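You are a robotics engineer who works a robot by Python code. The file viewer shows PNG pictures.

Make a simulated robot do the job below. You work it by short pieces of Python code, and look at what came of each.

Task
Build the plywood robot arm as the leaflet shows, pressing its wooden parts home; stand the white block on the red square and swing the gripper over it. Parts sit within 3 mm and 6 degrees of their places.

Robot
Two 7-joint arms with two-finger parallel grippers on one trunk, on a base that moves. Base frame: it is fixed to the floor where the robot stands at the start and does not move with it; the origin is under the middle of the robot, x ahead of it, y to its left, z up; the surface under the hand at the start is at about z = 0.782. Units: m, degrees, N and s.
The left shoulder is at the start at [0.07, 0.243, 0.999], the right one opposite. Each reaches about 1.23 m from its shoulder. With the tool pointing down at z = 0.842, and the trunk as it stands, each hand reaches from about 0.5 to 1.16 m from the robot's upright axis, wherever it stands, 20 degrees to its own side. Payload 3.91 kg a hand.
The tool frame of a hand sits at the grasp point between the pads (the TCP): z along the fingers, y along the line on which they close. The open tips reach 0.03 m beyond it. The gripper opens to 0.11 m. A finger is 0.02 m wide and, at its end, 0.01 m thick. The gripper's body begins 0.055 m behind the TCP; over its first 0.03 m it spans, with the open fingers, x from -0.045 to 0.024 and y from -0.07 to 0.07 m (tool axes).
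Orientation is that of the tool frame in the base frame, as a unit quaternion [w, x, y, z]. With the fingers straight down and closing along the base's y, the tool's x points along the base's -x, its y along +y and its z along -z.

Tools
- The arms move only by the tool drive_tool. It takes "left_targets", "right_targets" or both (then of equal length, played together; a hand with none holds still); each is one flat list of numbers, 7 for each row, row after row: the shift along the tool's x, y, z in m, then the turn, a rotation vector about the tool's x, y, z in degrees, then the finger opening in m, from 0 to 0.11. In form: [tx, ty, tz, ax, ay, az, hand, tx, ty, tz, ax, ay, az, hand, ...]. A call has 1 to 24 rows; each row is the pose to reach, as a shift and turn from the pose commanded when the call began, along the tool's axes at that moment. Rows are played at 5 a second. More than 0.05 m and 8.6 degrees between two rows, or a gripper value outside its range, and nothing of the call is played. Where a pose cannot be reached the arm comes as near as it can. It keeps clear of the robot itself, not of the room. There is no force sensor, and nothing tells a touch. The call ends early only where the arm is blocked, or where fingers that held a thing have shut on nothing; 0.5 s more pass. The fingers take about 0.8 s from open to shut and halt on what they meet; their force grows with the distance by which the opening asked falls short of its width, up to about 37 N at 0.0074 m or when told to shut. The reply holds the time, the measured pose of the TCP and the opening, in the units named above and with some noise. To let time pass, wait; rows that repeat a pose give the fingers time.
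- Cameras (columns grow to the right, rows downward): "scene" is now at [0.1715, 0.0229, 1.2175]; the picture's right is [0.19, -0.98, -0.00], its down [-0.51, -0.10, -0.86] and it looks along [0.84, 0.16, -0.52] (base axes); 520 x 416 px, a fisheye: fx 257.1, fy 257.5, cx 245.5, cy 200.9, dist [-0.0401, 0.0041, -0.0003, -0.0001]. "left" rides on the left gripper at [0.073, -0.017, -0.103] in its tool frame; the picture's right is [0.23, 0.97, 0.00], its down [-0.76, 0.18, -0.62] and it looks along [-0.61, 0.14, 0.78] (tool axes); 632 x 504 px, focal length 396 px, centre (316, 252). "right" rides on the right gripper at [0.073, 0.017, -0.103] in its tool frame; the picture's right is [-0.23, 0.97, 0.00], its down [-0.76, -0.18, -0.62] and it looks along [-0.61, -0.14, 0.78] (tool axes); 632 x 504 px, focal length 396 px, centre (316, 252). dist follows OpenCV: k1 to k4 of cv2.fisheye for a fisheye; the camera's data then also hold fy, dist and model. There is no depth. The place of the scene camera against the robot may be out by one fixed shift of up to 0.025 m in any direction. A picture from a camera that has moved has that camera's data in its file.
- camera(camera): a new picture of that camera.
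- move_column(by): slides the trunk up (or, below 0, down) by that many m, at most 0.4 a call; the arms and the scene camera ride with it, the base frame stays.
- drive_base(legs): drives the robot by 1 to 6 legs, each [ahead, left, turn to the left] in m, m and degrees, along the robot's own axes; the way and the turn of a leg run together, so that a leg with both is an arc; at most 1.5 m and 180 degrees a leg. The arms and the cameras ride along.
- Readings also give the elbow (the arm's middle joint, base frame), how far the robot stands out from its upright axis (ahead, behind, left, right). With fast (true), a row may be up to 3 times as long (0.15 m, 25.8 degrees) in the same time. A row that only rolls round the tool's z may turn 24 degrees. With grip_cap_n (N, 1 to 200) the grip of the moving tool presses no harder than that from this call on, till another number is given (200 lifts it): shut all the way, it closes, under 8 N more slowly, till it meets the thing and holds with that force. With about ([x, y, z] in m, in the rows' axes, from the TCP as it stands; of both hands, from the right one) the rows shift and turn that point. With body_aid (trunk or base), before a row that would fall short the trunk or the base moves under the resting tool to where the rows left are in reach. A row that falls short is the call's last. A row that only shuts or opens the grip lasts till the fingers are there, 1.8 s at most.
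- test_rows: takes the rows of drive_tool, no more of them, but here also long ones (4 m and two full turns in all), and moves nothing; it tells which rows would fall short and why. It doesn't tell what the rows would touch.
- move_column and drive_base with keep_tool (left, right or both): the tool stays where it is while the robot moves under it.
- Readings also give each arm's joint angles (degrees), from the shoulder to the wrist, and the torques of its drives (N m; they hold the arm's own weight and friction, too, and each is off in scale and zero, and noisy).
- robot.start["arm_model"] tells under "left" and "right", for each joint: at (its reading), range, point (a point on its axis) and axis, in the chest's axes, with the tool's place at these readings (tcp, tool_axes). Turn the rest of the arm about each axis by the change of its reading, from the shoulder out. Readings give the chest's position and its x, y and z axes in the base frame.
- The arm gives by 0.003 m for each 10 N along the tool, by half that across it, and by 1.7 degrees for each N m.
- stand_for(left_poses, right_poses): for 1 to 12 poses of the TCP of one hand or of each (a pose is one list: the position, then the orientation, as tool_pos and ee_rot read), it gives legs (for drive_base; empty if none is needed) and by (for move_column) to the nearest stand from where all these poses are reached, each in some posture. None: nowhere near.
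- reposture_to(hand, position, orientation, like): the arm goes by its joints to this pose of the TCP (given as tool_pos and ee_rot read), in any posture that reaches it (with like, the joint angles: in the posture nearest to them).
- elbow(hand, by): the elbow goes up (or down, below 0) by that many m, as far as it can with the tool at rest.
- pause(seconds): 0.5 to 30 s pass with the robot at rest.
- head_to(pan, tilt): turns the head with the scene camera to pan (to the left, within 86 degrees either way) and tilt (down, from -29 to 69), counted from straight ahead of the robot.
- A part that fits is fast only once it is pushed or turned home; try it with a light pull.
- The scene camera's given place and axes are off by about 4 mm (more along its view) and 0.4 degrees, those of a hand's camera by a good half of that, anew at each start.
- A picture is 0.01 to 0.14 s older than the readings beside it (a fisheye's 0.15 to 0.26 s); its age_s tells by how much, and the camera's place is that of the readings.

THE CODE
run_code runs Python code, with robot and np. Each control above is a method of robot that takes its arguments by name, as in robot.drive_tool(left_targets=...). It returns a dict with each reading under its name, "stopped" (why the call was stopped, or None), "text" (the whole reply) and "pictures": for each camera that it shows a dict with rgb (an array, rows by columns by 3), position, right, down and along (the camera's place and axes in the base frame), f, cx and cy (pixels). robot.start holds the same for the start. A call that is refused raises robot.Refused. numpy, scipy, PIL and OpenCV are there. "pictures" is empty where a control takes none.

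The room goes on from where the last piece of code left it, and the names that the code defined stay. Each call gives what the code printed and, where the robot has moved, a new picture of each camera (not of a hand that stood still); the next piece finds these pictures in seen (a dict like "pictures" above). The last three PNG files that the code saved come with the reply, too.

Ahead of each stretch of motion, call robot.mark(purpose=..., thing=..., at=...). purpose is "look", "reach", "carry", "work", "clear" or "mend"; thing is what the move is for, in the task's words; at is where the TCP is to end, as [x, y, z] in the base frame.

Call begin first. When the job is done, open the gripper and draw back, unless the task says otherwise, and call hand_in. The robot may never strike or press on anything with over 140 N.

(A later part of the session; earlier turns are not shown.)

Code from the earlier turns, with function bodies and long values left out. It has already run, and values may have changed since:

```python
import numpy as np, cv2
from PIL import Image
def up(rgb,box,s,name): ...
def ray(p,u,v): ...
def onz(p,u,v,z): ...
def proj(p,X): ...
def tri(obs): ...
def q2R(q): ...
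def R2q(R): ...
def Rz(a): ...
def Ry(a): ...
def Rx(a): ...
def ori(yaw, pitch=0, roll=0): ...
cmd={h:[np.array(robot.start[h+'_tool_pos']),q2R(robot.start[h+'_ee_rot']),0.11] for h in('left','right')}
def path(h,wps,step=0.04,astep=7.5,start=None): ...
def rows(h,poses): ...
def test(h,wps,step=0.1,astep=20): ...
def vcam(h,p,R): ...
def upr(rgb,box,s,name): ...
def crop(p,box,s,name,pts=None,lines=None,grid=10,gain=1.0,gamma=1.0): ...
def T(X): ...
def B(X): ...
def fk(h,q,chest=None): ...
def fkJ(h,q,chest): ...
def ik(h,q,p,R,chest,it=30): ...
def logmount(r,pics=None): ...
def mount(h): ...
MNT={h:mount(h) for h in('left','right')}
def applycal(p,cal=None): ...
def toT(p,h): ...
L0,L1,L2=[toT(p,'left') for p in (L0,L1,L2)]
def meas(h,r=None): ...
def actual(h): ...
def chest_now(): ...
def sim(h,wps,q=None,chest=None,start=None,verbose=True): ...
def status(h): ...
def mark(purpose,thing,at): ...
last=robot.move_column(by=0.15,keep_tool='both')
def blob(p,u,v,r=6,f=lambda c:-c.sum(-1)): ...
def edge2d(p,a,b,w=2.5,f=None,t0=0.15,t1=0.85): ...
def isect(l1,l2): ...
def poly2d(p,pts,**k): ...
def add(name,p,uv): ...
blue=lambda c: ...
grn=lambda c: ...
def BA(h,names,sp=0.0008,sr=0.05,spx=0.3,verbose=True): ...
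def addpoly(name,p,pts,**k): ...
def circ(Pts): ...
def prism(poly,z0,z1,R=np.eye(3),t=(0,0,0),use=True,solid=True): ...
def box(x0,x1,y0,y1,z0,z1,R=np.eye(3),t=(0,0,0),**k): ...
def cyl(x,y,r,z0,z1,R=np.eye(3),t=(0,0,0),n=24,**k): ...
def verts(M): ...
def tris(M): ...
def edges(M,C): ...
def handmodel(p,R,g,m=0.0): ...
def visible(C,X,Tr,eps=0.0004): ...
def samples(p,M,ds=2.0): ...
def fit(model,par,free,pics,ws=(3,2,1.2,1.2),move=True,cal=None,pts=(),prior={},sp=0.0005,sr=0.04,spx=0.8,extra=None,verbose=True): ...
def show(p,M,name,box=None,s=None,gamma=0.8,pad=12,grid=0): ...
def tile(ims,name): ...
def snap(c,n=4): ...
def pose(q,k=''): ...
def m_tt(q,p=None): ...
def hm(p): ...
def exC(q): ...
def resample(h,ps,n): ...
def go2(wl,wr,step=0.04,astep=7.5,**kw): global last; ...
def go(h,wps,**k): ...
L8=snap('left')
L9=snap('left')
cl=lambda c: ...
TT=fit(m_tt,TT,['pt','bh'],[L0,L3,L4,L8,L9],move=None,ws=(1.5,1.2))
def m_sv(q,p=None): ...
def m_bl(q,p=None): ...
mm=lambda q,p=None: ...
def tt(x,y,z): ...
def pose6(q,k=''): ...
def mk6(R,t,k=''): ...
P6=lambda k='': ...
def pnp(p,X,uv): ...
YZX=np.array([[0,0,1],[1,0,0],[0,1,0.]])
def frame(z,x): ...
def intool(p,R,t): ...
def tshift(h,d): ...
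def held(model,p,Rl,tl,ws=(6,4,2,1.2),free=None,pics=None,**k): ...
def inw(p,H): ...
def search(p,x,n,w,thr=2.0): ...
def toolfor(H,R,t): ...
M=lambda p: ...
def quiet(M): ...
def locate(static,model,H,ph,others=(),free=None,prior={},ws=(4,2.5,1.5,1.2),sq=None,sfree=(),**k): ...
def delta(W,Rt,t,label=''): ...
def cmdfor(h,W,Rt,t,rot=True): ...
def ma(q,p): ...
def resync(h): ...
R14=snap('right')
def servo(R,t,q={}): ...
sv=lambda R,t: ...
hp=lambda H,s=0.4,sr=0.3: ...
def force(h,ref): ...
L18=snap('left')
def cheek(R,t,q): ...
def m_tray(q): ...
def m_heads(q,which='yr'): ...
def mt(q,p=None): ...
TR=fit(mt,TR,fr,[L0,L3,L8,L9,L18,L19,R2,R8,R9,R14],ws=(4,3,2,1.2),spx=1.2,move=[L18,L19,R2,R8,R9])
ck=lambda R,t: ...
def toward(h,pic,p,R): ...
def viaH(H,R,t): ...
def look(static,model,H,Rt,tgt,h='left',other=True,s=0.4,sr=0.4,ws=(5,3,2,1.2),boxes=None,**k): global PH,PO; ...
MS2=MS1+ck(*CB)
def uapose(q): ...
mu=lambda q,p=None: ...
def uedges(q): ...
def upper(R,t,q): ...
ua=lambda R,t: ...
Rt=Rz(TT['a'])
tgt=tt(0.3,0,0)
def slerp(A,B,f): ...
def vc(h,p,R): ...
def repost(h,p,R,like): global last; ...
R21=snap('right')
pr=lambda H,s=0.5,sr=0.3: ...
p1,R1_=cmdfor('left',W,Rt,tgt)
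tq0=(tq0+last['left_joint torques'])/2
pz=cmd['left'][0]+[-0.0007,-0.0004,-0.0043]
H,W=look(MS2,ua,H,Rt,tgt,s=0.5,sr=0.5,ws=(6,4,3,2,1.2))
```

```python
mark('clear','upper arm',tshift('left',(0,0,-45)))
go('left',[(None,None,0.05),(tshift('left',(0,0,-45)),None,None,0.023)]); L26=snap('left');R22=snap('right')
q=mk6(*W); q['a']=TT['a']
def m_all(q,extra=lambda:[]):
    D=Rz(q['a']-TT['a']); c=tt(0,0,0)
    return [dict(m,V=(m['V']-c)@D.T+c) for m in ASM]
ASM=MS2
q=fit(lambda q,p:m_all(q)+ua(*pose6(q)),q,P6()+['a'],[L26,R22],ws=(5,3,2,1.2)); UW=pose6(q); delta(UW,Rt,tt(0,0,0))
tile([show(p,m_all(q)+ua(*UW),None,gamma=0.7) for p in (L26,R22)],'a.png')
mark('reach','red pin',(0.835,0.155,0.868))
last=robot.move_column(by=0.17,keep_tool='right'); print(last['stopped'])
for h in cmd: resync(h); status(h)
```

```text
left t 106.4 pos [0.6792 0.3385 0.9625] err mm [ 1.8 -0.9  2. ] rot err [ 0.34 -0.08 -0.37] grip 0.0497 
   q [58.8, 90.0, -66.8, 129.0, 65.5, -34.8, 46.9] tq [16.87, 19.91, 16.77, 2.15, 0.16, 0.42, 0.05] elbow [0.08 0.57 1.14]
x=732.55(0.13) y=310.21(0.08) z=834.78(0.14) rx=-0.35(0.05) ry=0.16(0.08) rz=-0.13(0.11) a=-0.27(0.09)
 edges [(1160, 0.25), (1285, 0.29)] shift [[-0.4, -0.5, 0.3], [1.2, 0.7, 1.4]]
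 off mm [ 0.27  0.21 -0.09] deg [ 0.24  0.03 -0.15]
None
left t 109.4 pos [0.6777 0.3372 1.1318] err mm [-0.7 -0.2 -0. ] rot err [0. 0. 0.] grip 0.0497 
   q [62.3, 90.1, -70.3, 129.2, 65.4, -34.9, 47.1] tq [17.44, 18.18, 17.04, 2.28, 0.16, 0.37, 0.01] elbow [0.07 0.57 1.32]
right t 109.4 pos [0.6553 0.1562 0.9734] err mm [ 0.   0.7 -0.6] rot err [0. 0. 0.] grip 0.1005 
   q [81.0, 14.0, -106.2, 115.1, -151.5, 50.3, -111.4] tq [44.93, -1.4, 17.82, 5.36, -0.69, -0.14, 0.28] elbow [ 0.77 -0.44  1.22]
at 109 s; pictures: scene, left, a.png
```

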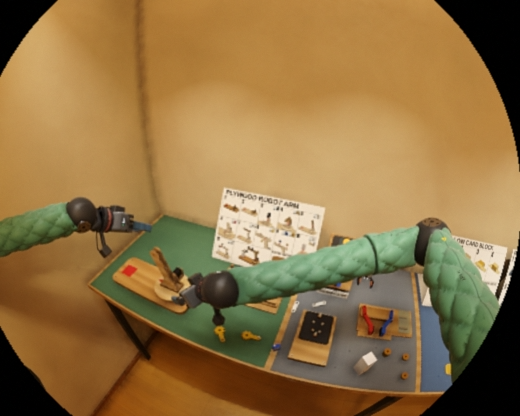

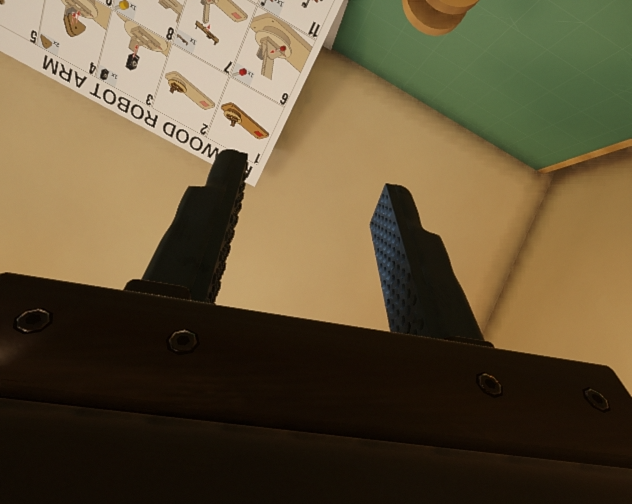

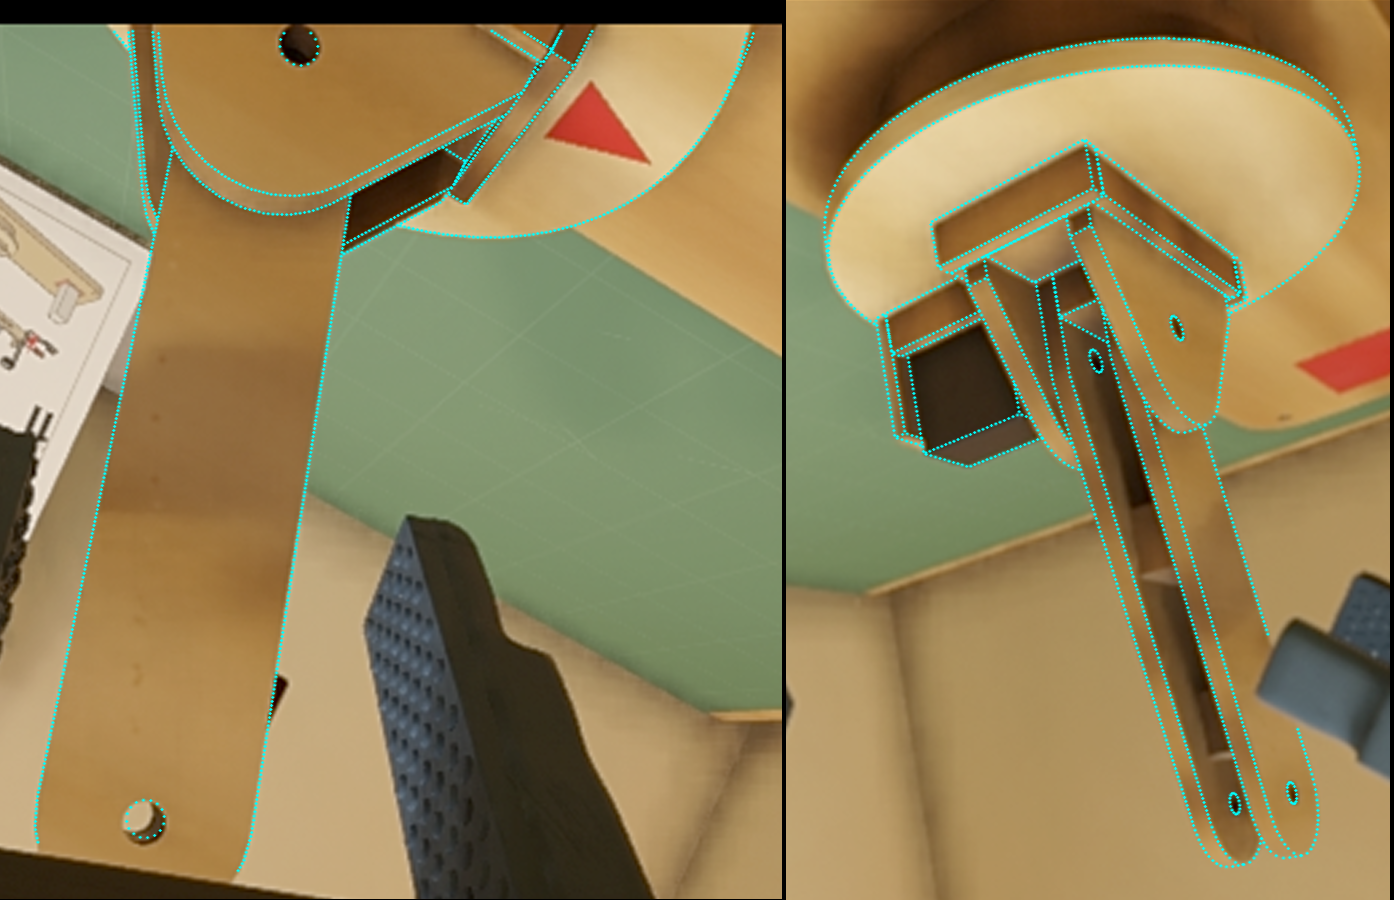

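```python
ASM=MS2+ua(*UW)
def spheres(h,q,p=None,R=None,g=0.03):
    t,Rt_,pts,J=fkJ(h,q,chest_now())
    if p is None: p,R=t,Rt_
    w=p-0.19*R[:,2]; S=[(pts[3]*(1-f)+w*f,0.075*(1-f)+0.042*f,'fore') for f in np.linspace(0,1,14)]+[(w,0.048,'wrist'),(p-0.14*R[:,2],0.042,'neck')]
    S+=[(p+R@np.array([-0.01,y,z]),0.035,'body') for y in(-0.04,0,0.04) for z in(-0.08,-0.105)]+[(p+R@(MNT[h][0]+[0.008,0,-0.01]),0.027,'cam')]
    S+=[(p+R@np.array([0,s*(g/2+0.008),z]),0.013,'finger') for s in(1,-1) for z in(-0.05,-0.03,-0.01,0.018)]
    return S
def cloud(M):
    V=verts(M); E=np.array(edges([dict(m,use=True) for m in M],np.array([0,0,2.]))); return np.concatenate([V[E[:,0]]*(1-f)+V[E[:,1]]*f for f in np.linspace(0,1,7)[:-1]])
def check(h,wps,obst=None,g=0.03):
    o='left' if h=='right' else 'right'; So=spheres(o,last[o+'_joint angles'],*meas(o),last[o+'_grip_width']); C=cloud(obst or ASM)
    q=np.array(last[h+'_joint angles']); st=cmd[h]
    for w in wps:
        ps=path(h,[w],0.025,8,start=st); b1=(9,);b2=(9,);me=0
        for p,R,_ in ps:
            q,e,pts=ik(h,q,p,R,chest_now()); me=max(me,e); S=spheres(h,q,p,R,g)
            b1=min([b1]+[(round(np.linalg.norm(a-b)-r-s,3),n,m) for a,r,n in S for b,s,m in So]); b2=min([b2]+[(round(np.linalg.norm(C-a,axis=1).min()-r,3),n) for a,r,n in S])
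        st=ps[-1]; print('q',q.round(),'e %.3f'%me,'elbow',pts[3].round(2),'other',*b1,'| model',*b2)
    test(h,wps)
ga=30; Gl=ori(0,90-ga); gl=np.array([-6.4,0,-4.4])*1e-3-0.03*Gl[:,2]
Rtr,ttr=pose(TR,'t')
def pinhome(k,yaw): return Rz(yaw)@Ry(90),ttr+Rtr@np.array([0,TR[k+'py'],TR[k+'ph']])*1e-3
Rh,th=pinhome('r',-45); Rg,pg=Rh@Gl,th+Rh@gl
Rt=Rz(TT['a']); tgt=tt(-18.2,0.1,30.1); Rp,pp=Rt@Gl,tgt+Rt@gl
wl=[((0.77,0.27,1.09),ori(-25,12),0.05),(pg+[0,0,0.08],Rg,0.035),(pg+[0,0,0.03],Rg,0.028,0.025)]
wl2=[(pg,None,None),(pg+[0,0,0.055],None,None),((0.81,0.22,1.04),ori(-35,-8),None),((0.73,0.29,1.09),ori(-18,25),None),((0.63,0.32,1.0),ori(-4,54),None),(pp+[-0.055,0,0],Rp,None),(pp,None,None)]
check('left',wl+wl2)
```

```text
q [ 72.  64. -73. 112.  81. -82.  11.] e 0.000 elbow [0.31 0.55 1.24] other 0.132 finger finger | model 0.077 finger
q [  74.   37.  -90.   91.   77. -111.   -1.] e 0.000 elbow [0.52 0.41 1.19] other 0.06 finger finger | model 0.08 finger
q [  72.   36.  -91.   88.   75. -108.   -1.] e 0.000 elbow [0.52 0.4  1.17] other 0.069 fore body | model 0.088 fore
q [  70.   35.  -92.   87.   73. -106.   -2.] e 0.000 elbow [0.52 0.39 1.16] other 0.059 fore body | model 0.073 fore
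q [  73.   36.  -90.   90.   76. -110.   -1.] e 0.000 elbow [0.52 0.41 1.18] other 0.065 fore body | model 0.082 fore
q [ 75.  50. -79. 102.  81. -99.   5.] e 0.000 elbow [0.42 0.49 1.23] other 0.065 finger finger | model 0.108 finger
q [ 67.  73. -70. 120.  75. -68.  19.] e 0.000 elbow [0.22 0.57 1.25] other 0.093 finger finger | model 0.064 finger
q [ 48.  89. -76. 132.  16. -33.  69.] e 0.000 elbow [0.08 0.58 1.29] other 0.09 body finger | model 0.029 finger
q [ 37.  81. -80. 125. -21. -36.  98.] e 0.000 elbow [0.12 0.57 1.22] other 0.047 body finger | model 0.027 finger
q [ 41.  77. -80. 121. -13. -35.  92.] e 0.000 elbow [0.15 0.57 1.2 ] other 0.038 body finger | model 0.004 finger
every row is in reach
at 109 s; pictures: scene
```

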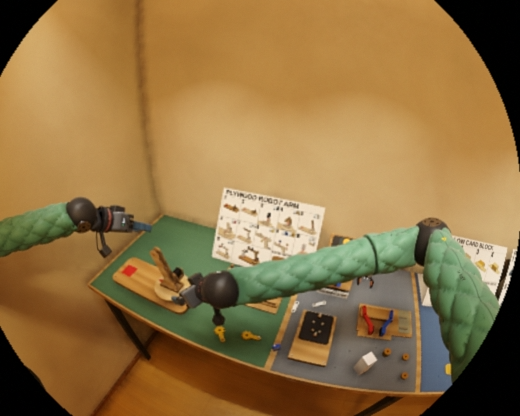

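```python
mark('reach','red pin',pg)
go('left',wl); L27=snap('left')
MTR=m_tray(TR)+m_heads(TR)
fit(lambda q,p:MTR,{},[],[L27],ws=(8,5,3,2,1.2))
p1,R1_=toward('left',L27,pg,Rg)
go('left',[(p1+[0,0,0.012],R1_,None,0.01),(p1,None,None,0.006)]); L28=snap('left')
fit(lambda q,p:MTR,{},[],[L28],ws=(8,5,3,2,1.2))
TR=fit(lambda q,p:m_tray(q)+m_heads(q),TR,['ypy','rpy','tr','yph','rph','yhr','rhr','yhl','rhl'],[L27,L28,L18,L9,R14,R21,L8,L0],move=[L27,L28],ws=(2,1.2))
Rh,th=pinhome('r',-45); delta((L28['tR'],L28['tp']),Rh@Gl,th+Rh@gl)
tile([show(p,m_tray(TR)+m_heads(TR),None,gamma=0.7,box=(150,30,450,330)) for p in (L27,L28)],'a.png')
```

```text
left t 113.0 pos [0.8313 0.1603 0.8977] err mm [2.2 2.2 0.4] rot err [-0.37 -0.11  0.17] grip 0.0278 
   q [81.6, 35.5, -104.9, 90.2, 82.9, -99.9, 1.3] tq [47.9, 2.5, 17.23, 2.4, 0.19, -0.76, 0.1] elbow [0.53 0.4  1.24]

 edges [(346, 0.31)] shift [[-1.3, 0.6, -0.5]]
left t 114.1 pos [0.8297 0.1551 0.8676] err mm [1.  0.1 0.8] rot err [-0.25  0.06  0.31] grip 0.0278 
   q [79.5, 34.3, -105.2, 88.5, 81.5, -98.8, 1.4] tq [48.03, 3.2, 16.48, 2.55, 0.18, -0.73, 0.08] elbow [0.54 0.39 1.23]

 edges [(314, 0.39)] shift [[-0.8, 0.5, -0.6]]
ypy=59.85(0.06) rpy=98.42(0.03) tr=7.70(0.03) yph=43.98(0.20) rph=44.93(0.09) yhr=7.96(0.05) rhr=7.58(0.03) yhl=15.44(0.24) rhl=15.02(0.12)
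 edges [(345, 0.3), (314, 0.39), (1327, 0.29), (546, 0.34), (375, 0.28), (138, 0.17), (384, 0.32), (795, 0.25)] shift [[-1.3, 0.6, -0.5], [-0.8, 0.5, -0.5]]
 off mm [-0.66 -2.38 -0.75] deg [0.14 0.11 0.15]
at 114 s; pictures: scene, left, a.png
```

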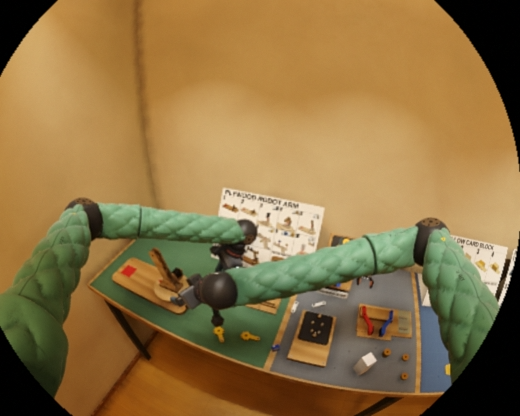

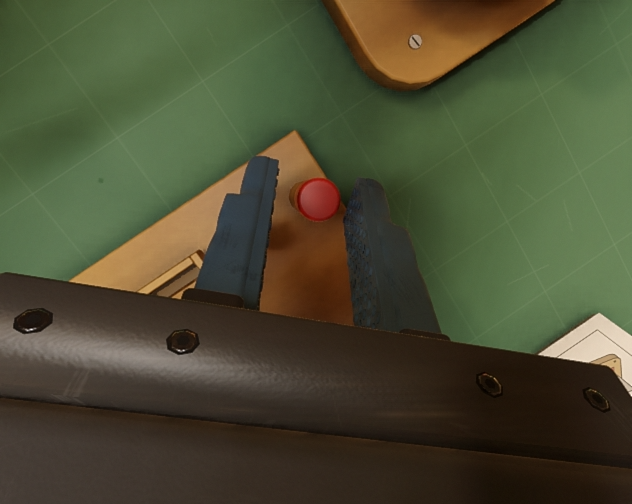

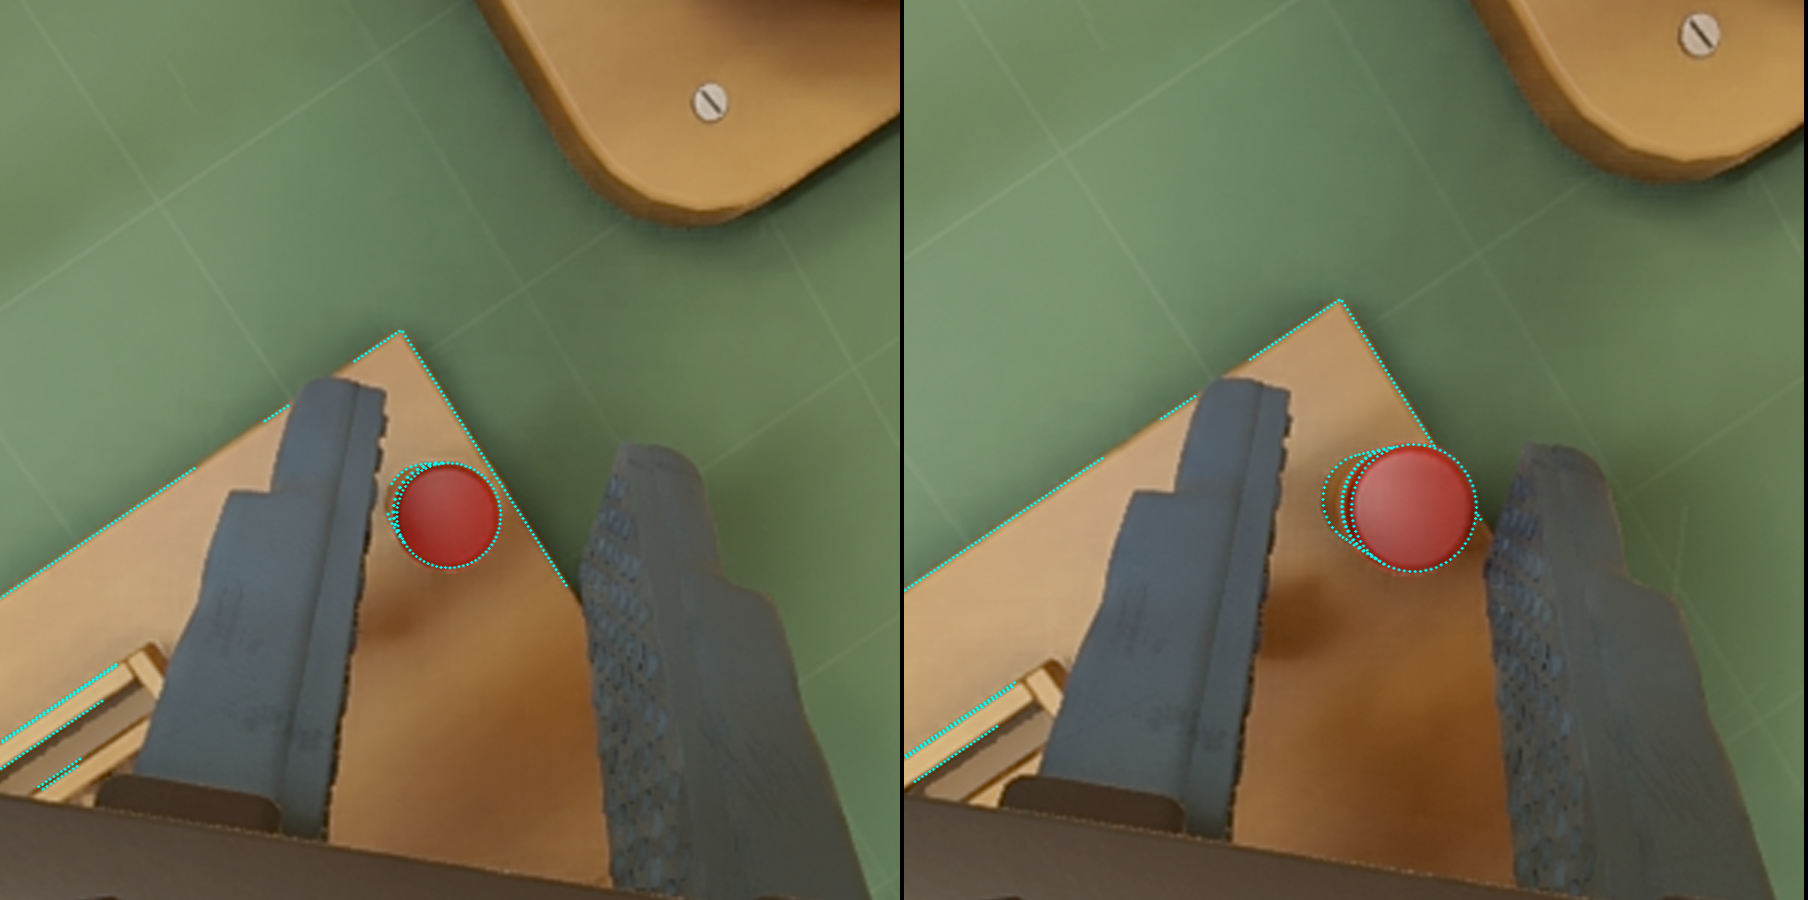

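```python
MTR=m_tray(TR)+m_heads(TR)
p1,R1_=toward('left',L28,th+Rh@gl,Rh@Gl)
go('left',[(cmd['left'][0]+0.85*(p1-cmd['left'][0]),R1_,0.023,0.002)]); L29=snap('left')
fit(lambda q,p:MTR,{},[],[L29],ws=(8,5,3,2,1.2)); delta((L29['tR'],L29['tp']),Rh@Gl,th+Rh@gl)
H=intool(L29,Rh,th); print(H)
if abs(H[1][1])<0.0008:
    go('left',[(None,None,0.0)]); L30=snap('left')
    fit(lambda q,p:m_tray(TR),{},[],[L30],ws=(5,3,2,1.2)); print(intool(L30,Rh,th))
    show(L30,MTR,'a.png',box=(200,80,430,300))
```

```text
left t 115.1 pos [0.8298 0.157  0.8682] err mm [ 0.6 -0.   0.7] rot err [-0.29  0.19  0.04] grip 0.0228 
   q [79.6, 34.4, -105.2, 88.4, 81.3, -98.8, 0.7] tq [47.74, 2.2, 16.46, 2.19, 0.29, -0.8, 0.03] elbow [0.54 0.39 1.23]

 edges [(375, 0.25)] shift [[-0.9, 0.8, -0.4]]
 off mm [ 0.16 -0.01  0.13] deg [-0.01  0.14 -0.28]
(array([[-0.5014,  0.0052, -0.8652],
       [ 0.0019,  1.    ,  0.0049],
       [ 0.8652,  0.0008, -0.5014]]), array([-0.007 , -0.0001,  0.0335]))
left t 115.7 pos [0.8299 0.1572 0.8683] err mm [0.7 0.1 0.8] rot err [-0.12 -0.24  0.01] grip 0.0144 
   q [79.6, 34.5, -105.2, 88.6, 81.0, -98.6, 1.0] tq [46.39, 3.95, 16.0, 1.52, -0.03, -0.64, 0.04] elbow [0.54 0.39 1.23]

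 edges [(397, 0.23)] shift [[-0.8, 0.4, 0.2]]
(array([[-0.4979,  0.0026, -0.8672],
       [-0.0047,  1.    ,  0.0057],
       [ 0.8672,  0.0069, -0.4979]]), array([-0.0069, -0.0001,  0.0344]))
at 116 s; pictures: scene, left, a.png
```

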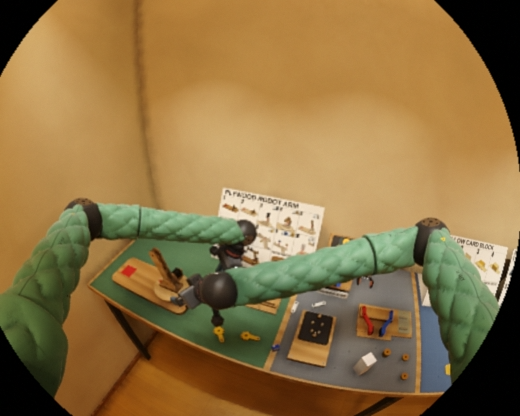

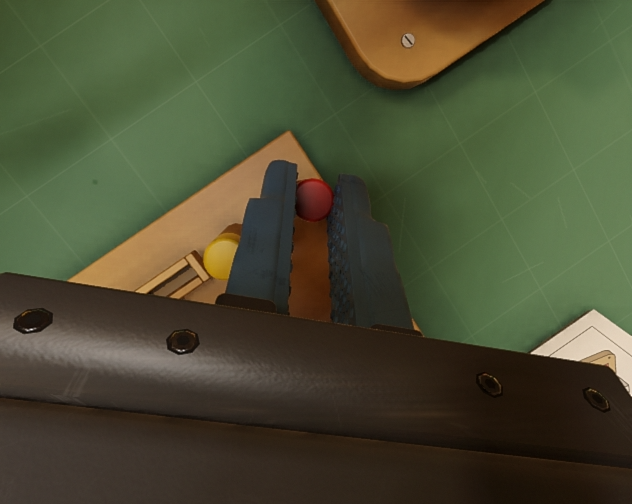

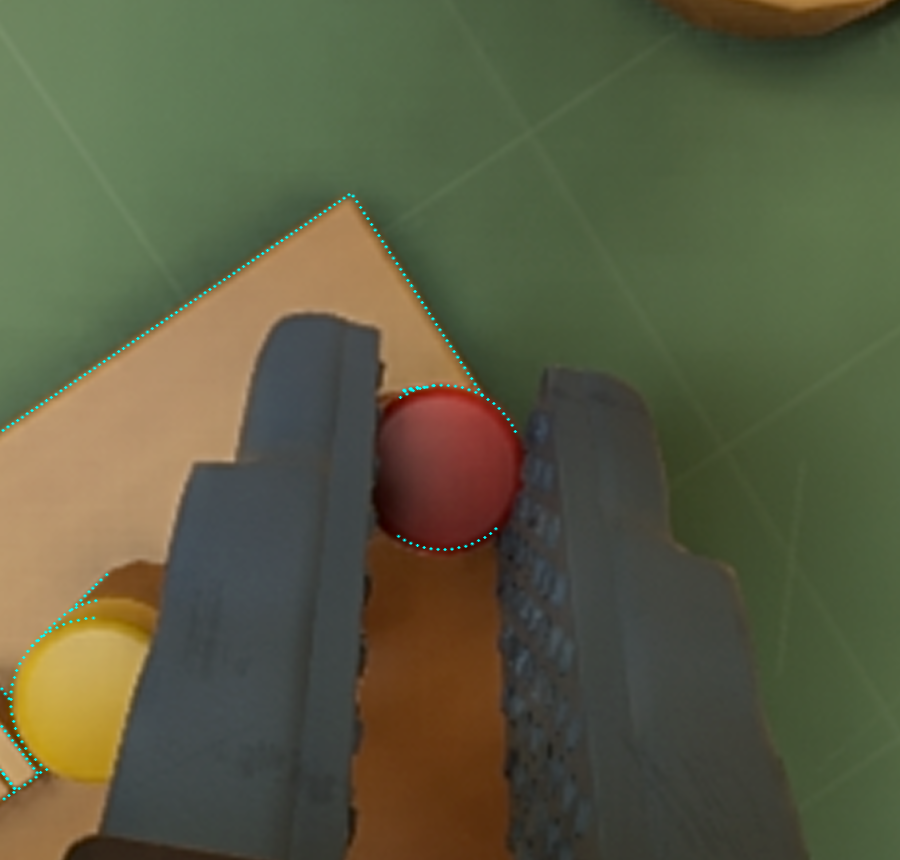

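```python
H=(H[0],np.array([-7.1,-0.1,34.0])*1e-3)
mark('carry','red pin',pp)
go('left',[(cmd['left'][0]+[0,-0.0005,0.052],None,None,0.0075)]); L31=snap('left');R23=snap('right')
def pin(R,t,q): return [cyl(0,0,q['hr'],-q['hl'],0,R@YZX,t),cyl(0,0,q['sr'],0,q['sl'],R@YZX,t,n=12)]
PR=dict(hr=7.55,hl=15,sr=2.5,sl=42)
tile([show(L31,pin(*inw(L31,H),PR),None,box=(260,140,370,250)),show(R23,pin(*inw(L31,H),PR)+m_tray(TR),None,box=(0,20,130,200)),crop(R23,(0,20,130,200),5,None,grid=0,gamma=0.7)],'a.png')
```

```text
left t 117.5 pos [0.8307 0.1569 0.9205] err mm [1.6 0.3 1. ] rot err [-0.19  0.06 -0.  ] grip 0.0144 
   q [82.7, 35.8, -104.0, 91.3, 83.5, -101.7, 1.3] tq [47.4, 1.63, 17.12, 1.75, 0.35, -0.91, 0.01] elbow [0.53 0.4  1.25]
at 118 s; pictures: scene, left
```

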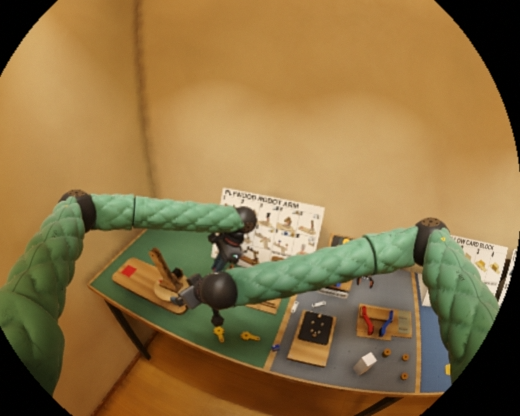

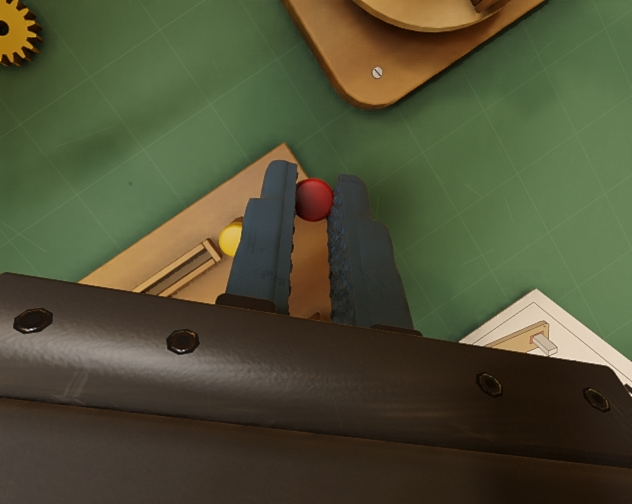

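View /workdir/runs/start0/a.png

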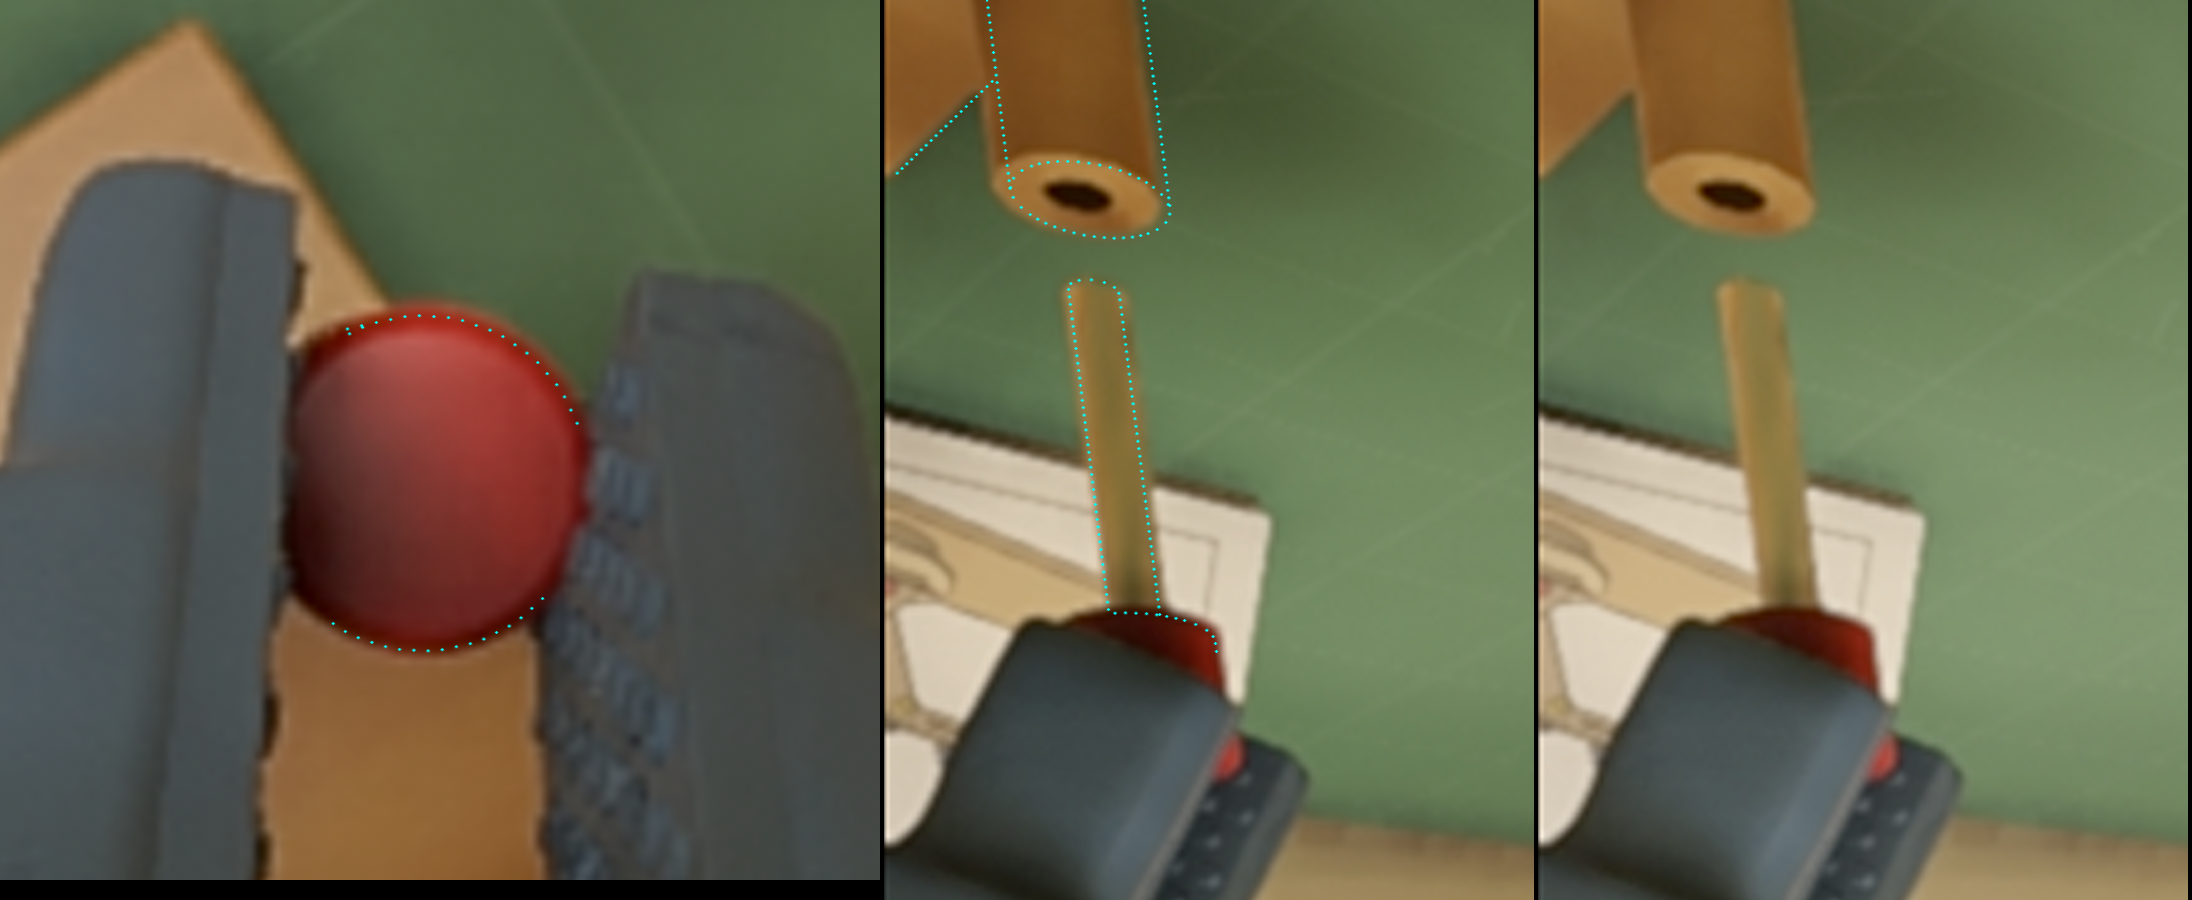

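```python
def tile(ims,name):
    h=max(i.shape[0] for i in ims); im=Image.fromarray(np.concatenate([np.pad(i,((0,h-i.shape[0]),(0,4),(0,0))) for i in ims],1))
    if im.width>1800: im=im.resize((1800,int(im.height*1800/im.width)),Image.LANCZOS)
    im.save(name)
q=dict(PR,tr=TR['tr']); q.update(mk6(*H,'h'))
def m(q,p): return ASM+m_tray(dict(TR,tr=q['tr']))+m_heads(TR,'y')+pin(*inw(L31,pose6(q,'h')),q)
q=fit(m,q,P6('h')+['hr','sr','sl','tr'],[L31,R23],prior=hp(H,0.5,0.6),ws=(5,3,2,1.2))
PR.update({k:q[k] for k in PR}); H=pose6(q,'h'); print(H)
tile([show(L31,m(q,0),None,box=(260,140,370,250),s=6),show(R23,m(q,0),None,box=(0,20,130,200),s=4),crop(L26,(335,0,370,30),20,None,grid=5,gamma=0.7)],'a.png')
uv=proj(L26,tt(-18.2,0.1,30.1))[0]; print(uv,np.linalg.norm(proj(L26,tt(-18.2,1.1,30.1))[0]-uv))
g=L26['rgb'].astype(float).mean(-1); print(g[int(round(uv[1])),int(uv[0])-12:int(uv[0])+13].round())
```

```text
hx=-7.22(0.13) hy=-0.05(0.19) hz=34.38(0.20) hrx=-0.02(0.56) hry=0.08(0.23) hrz=-0.01(0.58) hr=7.81(0.07) sr=3.09(0.06) sl=40.81(0.42) tr=7.92(0.07)
 edges [(614, 0.2), (1501, 0.29)] shift [[-1.0, 0.4, 0.6], [0.5, 1.0, 0.4]]
(array([[-0.5002,  0.0054, -0.8659],
       [ 0.0024,  1.    ,  0.0049],
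       [ 0.8659,  0.0004, -0.5002]]), array([-0.0072, -0.0001,  0.0344]))
[345.5018   7.5618] 2.4076655754717073
[85. 85. 84. 86. 95. 36.  4.  3.  4.  6.  9. 12. 13. 17. 19. 20. 18. 19.
 19. 18. 45. 89. 85. 82. 82.]
at 118 s; pictures: a.png
```

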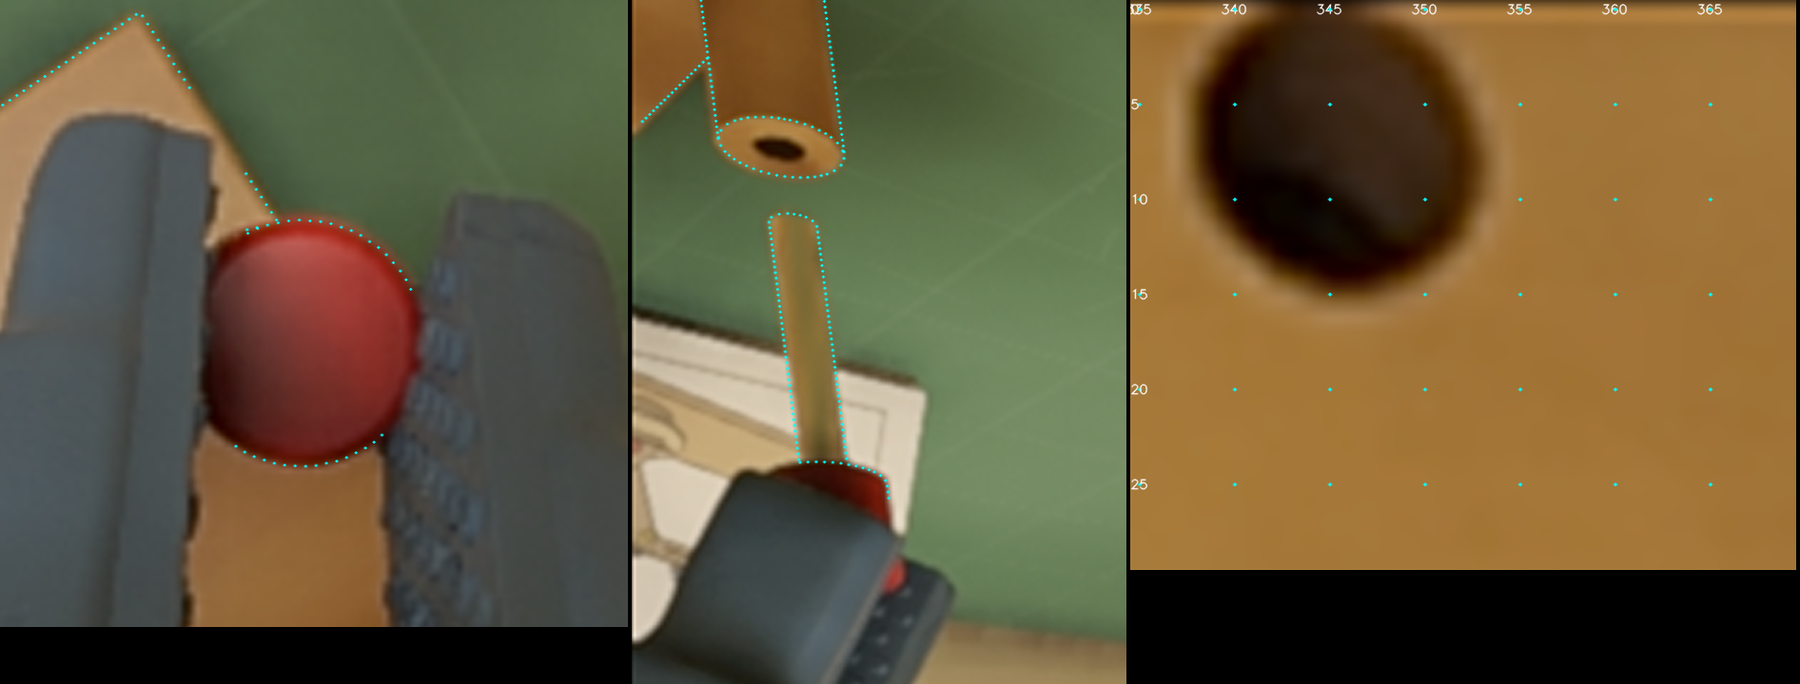

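```python
PR.update(sr=3.0,sl=41); TR['tr']=7.9; TR['chr']=3.2; pn=lambda R,t:pin(R,t,PR)
ph,Rh_=toolfor(H,Rt,tgt+[-0.048,0,0])
w=[((0.81,0.22,1.04),ori(-35,-8),None),((0.725,0.285,1.085),ori(-18,25),None),((0.625,0.315,1.0),ori(-4,54),None),(ph+[-0.006,0,0.02],Rh_,None),(ph,None,None,0.008)]
test('left',w); go('left',w,step=0.035,astep=7); tq0=np.array(last['left_joint torques'])
BX=[(230,110,410,290),(290,55,430,155)]
H,W=look(ASM,pn,H,Rt,tgt,s=0.2,sr=0.3,ws=(8,5,3,2,1.2),boxes=BX)
```

```text
every row is in reach
left t 122.2 pos [0.6349 0.3097 0.8763] err mm [ 2.2 -0.7  0.4] rot err [-0.04 -0.37  0.11] grip 0.0144 
   q [54.3, 80.9, -98.1, 125.6, -23.0, -37.6, 101.7] tq [17.48, 21.22, 12.75, 7.76, -0.34, -0.54, 0.09] elbow [0.14 0.57 1.24]
hx=-7.24(0.10) hy=-0.07(0.12) hz=34.45(0.15) hrx=0.02(0.28) hry=0.12(0.20) hrz=0.01(0.29)
 edges [(675, 0.33), (1317, 0.33)] shift [[0.6, 0.2, 0.2], [0.7, 0.9, 0.7]]
 off mm [-45.33   0.2    0.45] deg [-0.07 -0.13  0.13]
at 122 s; pictures: scene, left, a.png
```

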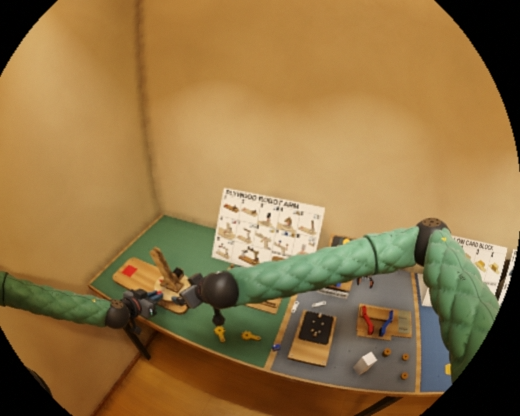

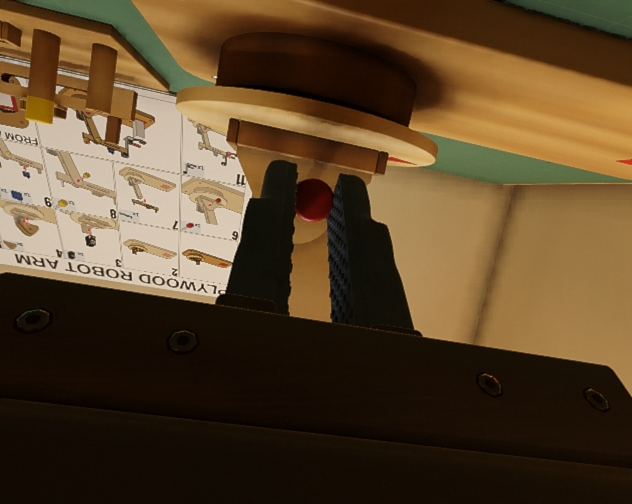

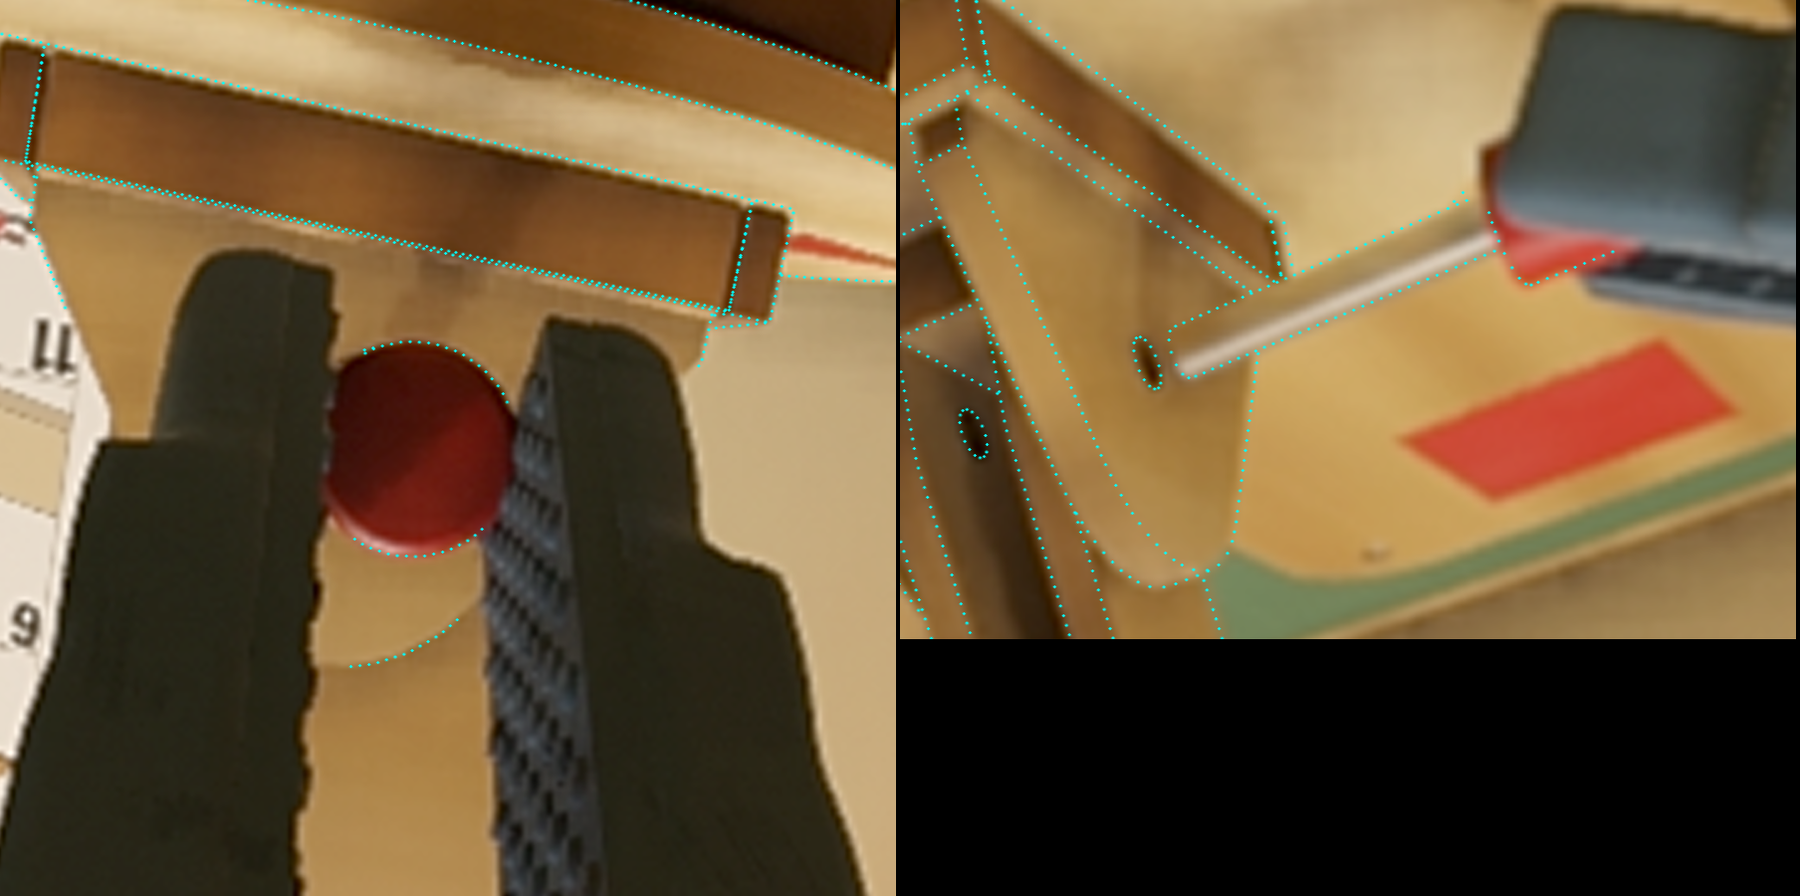

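```python
tgt=tt(-18.2,0.1,30.0)
def tipoff(W,q,Rt,tgt):
    a=Rt.T@(W[1]+W[0]@[q['sl']*1e-3,0,0]-tgt)*1e3; print('tip',a.round(2),'head',(Rt.T@(W[1]-tgt)*1e3).round(2)); return a
a=tipoff(W,PR,Rt,tgt)
go('left',[(cmd['left'][0]+Rt@(np.array([-1.2,0,0])-a)*1e-3,None,None,0.0017)])
H,W=look(ASM,pn,H,Rt,tgt,s=0.15,sr=0.2,ws=(5,3,2,1.2),boxes=BX); a=tipoff(W,PR,Rt,tgt)
```

```text
tip [-4.33  0.13  0.64] head [-45.33   0.04   0.55]
left t 123.0 pos [0.6369 0.311  0.8752] err mm [ 1.   0.8 -0.1] rot err [-0.01 -0.13  0.19] grip 0.0144 
   q [54.3, 80.7, -98.0, 125.3, -23.0, -37.5, 101.7] tq [18.54, 20.43, 12.88, 8.01, -0.19, -0.55, 0.03] elbow [0.14 0.58 1.24]
hx=-7.25(0.08) hy=-0.10(0.10) hz=34.52(0.12) hrx=0.04(0.19) hry=0.09(0.16) hrz=0.02(0.20)
 edges [(612, 0.31), (1321, 0.34)] shift [[0.3, -0.2, 0.2], [0.5, 0.9, 0.7]]
 off mm [-43.62   0.74  -0.75] deg [-0.07  0.08  0.13]
tip [-2.62  0.68 -0.81] head [-43.62   0.59  -0.75]
at 123 s; pictures: scene, a.png
```

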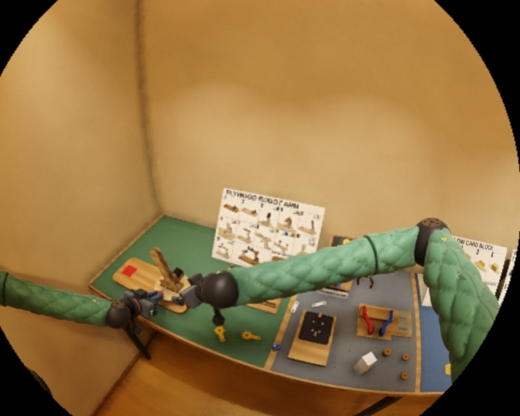

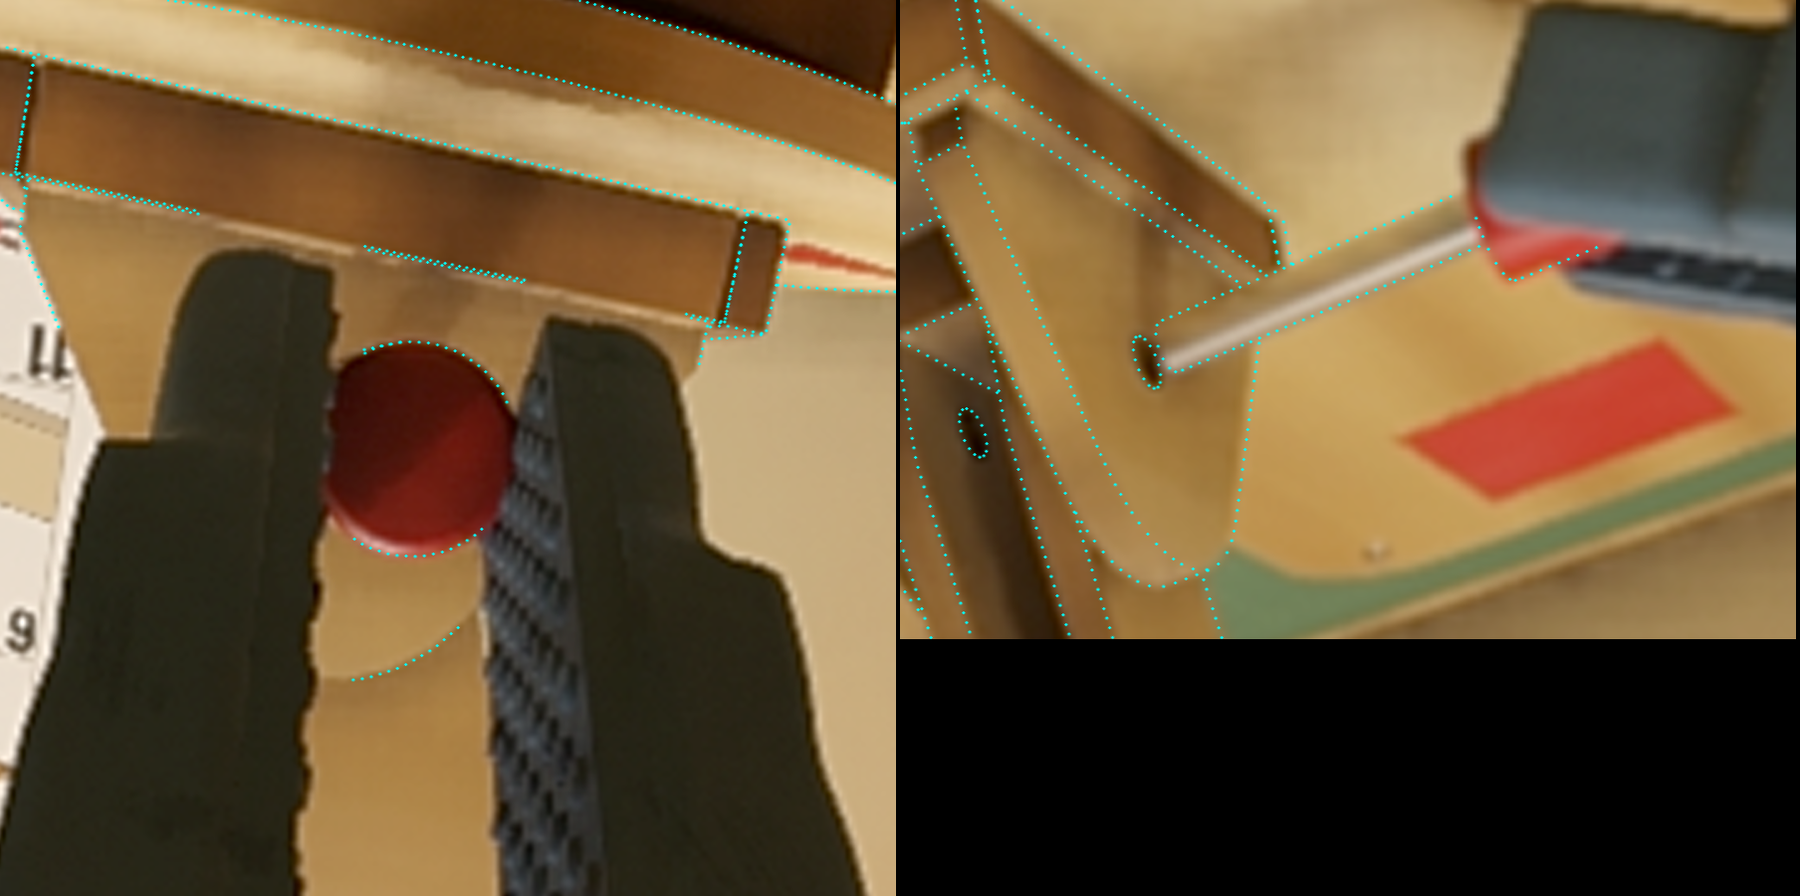

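```python
tq0=(tq0+last['left_joint torques'])/2
go('left',[(cmd['left'][0]+Rt@(np.array([-0.8,0,0])-a)*[1,0.8,0.8]*1e-3,None,None,0.002)])
H,W=look(ASM,pn,H,Rt,tgt,s=0.1,sr=0.15,ws=(5,3,2,1.2),boxes=BX); a=tipoff(W,PR,Rt,tgt)
```

```text
left t 123.6 pos [0.6394 0.31   0.8763] err mm [1.7 0.4 0.4] rot err [-0.   -0.15  0.07] grip 0.0144 
   q [54.4, 80.5, -97.9, 125.2, -22.5, -37.5, 101.4] tq [18.5, 20.92, 12.62, 7.75, -0.22, -0.49, 0.05] elbow [0.14 0.57 1.24]
hx=-7.24(0.07) hy=-0.11(0.08) hz=34.55(0.09) hrx=0.02(0.15) hry=0.05(0.13) hrz=0.01(0.15)
 edges [(678, 0.33), (1307, 0.33)] shift [[0.3, 0.3, -0.5], [0.4, 0.9, 0.7]]
 off mm [-40.95  -0.18  -0.27] deg [-0.09  0.14  0.01]
tip [ 0.05 -0.32 -0.37] head [-40.95  -0.32  -0.27]
at 124 s; pictures: scene, a.png
```

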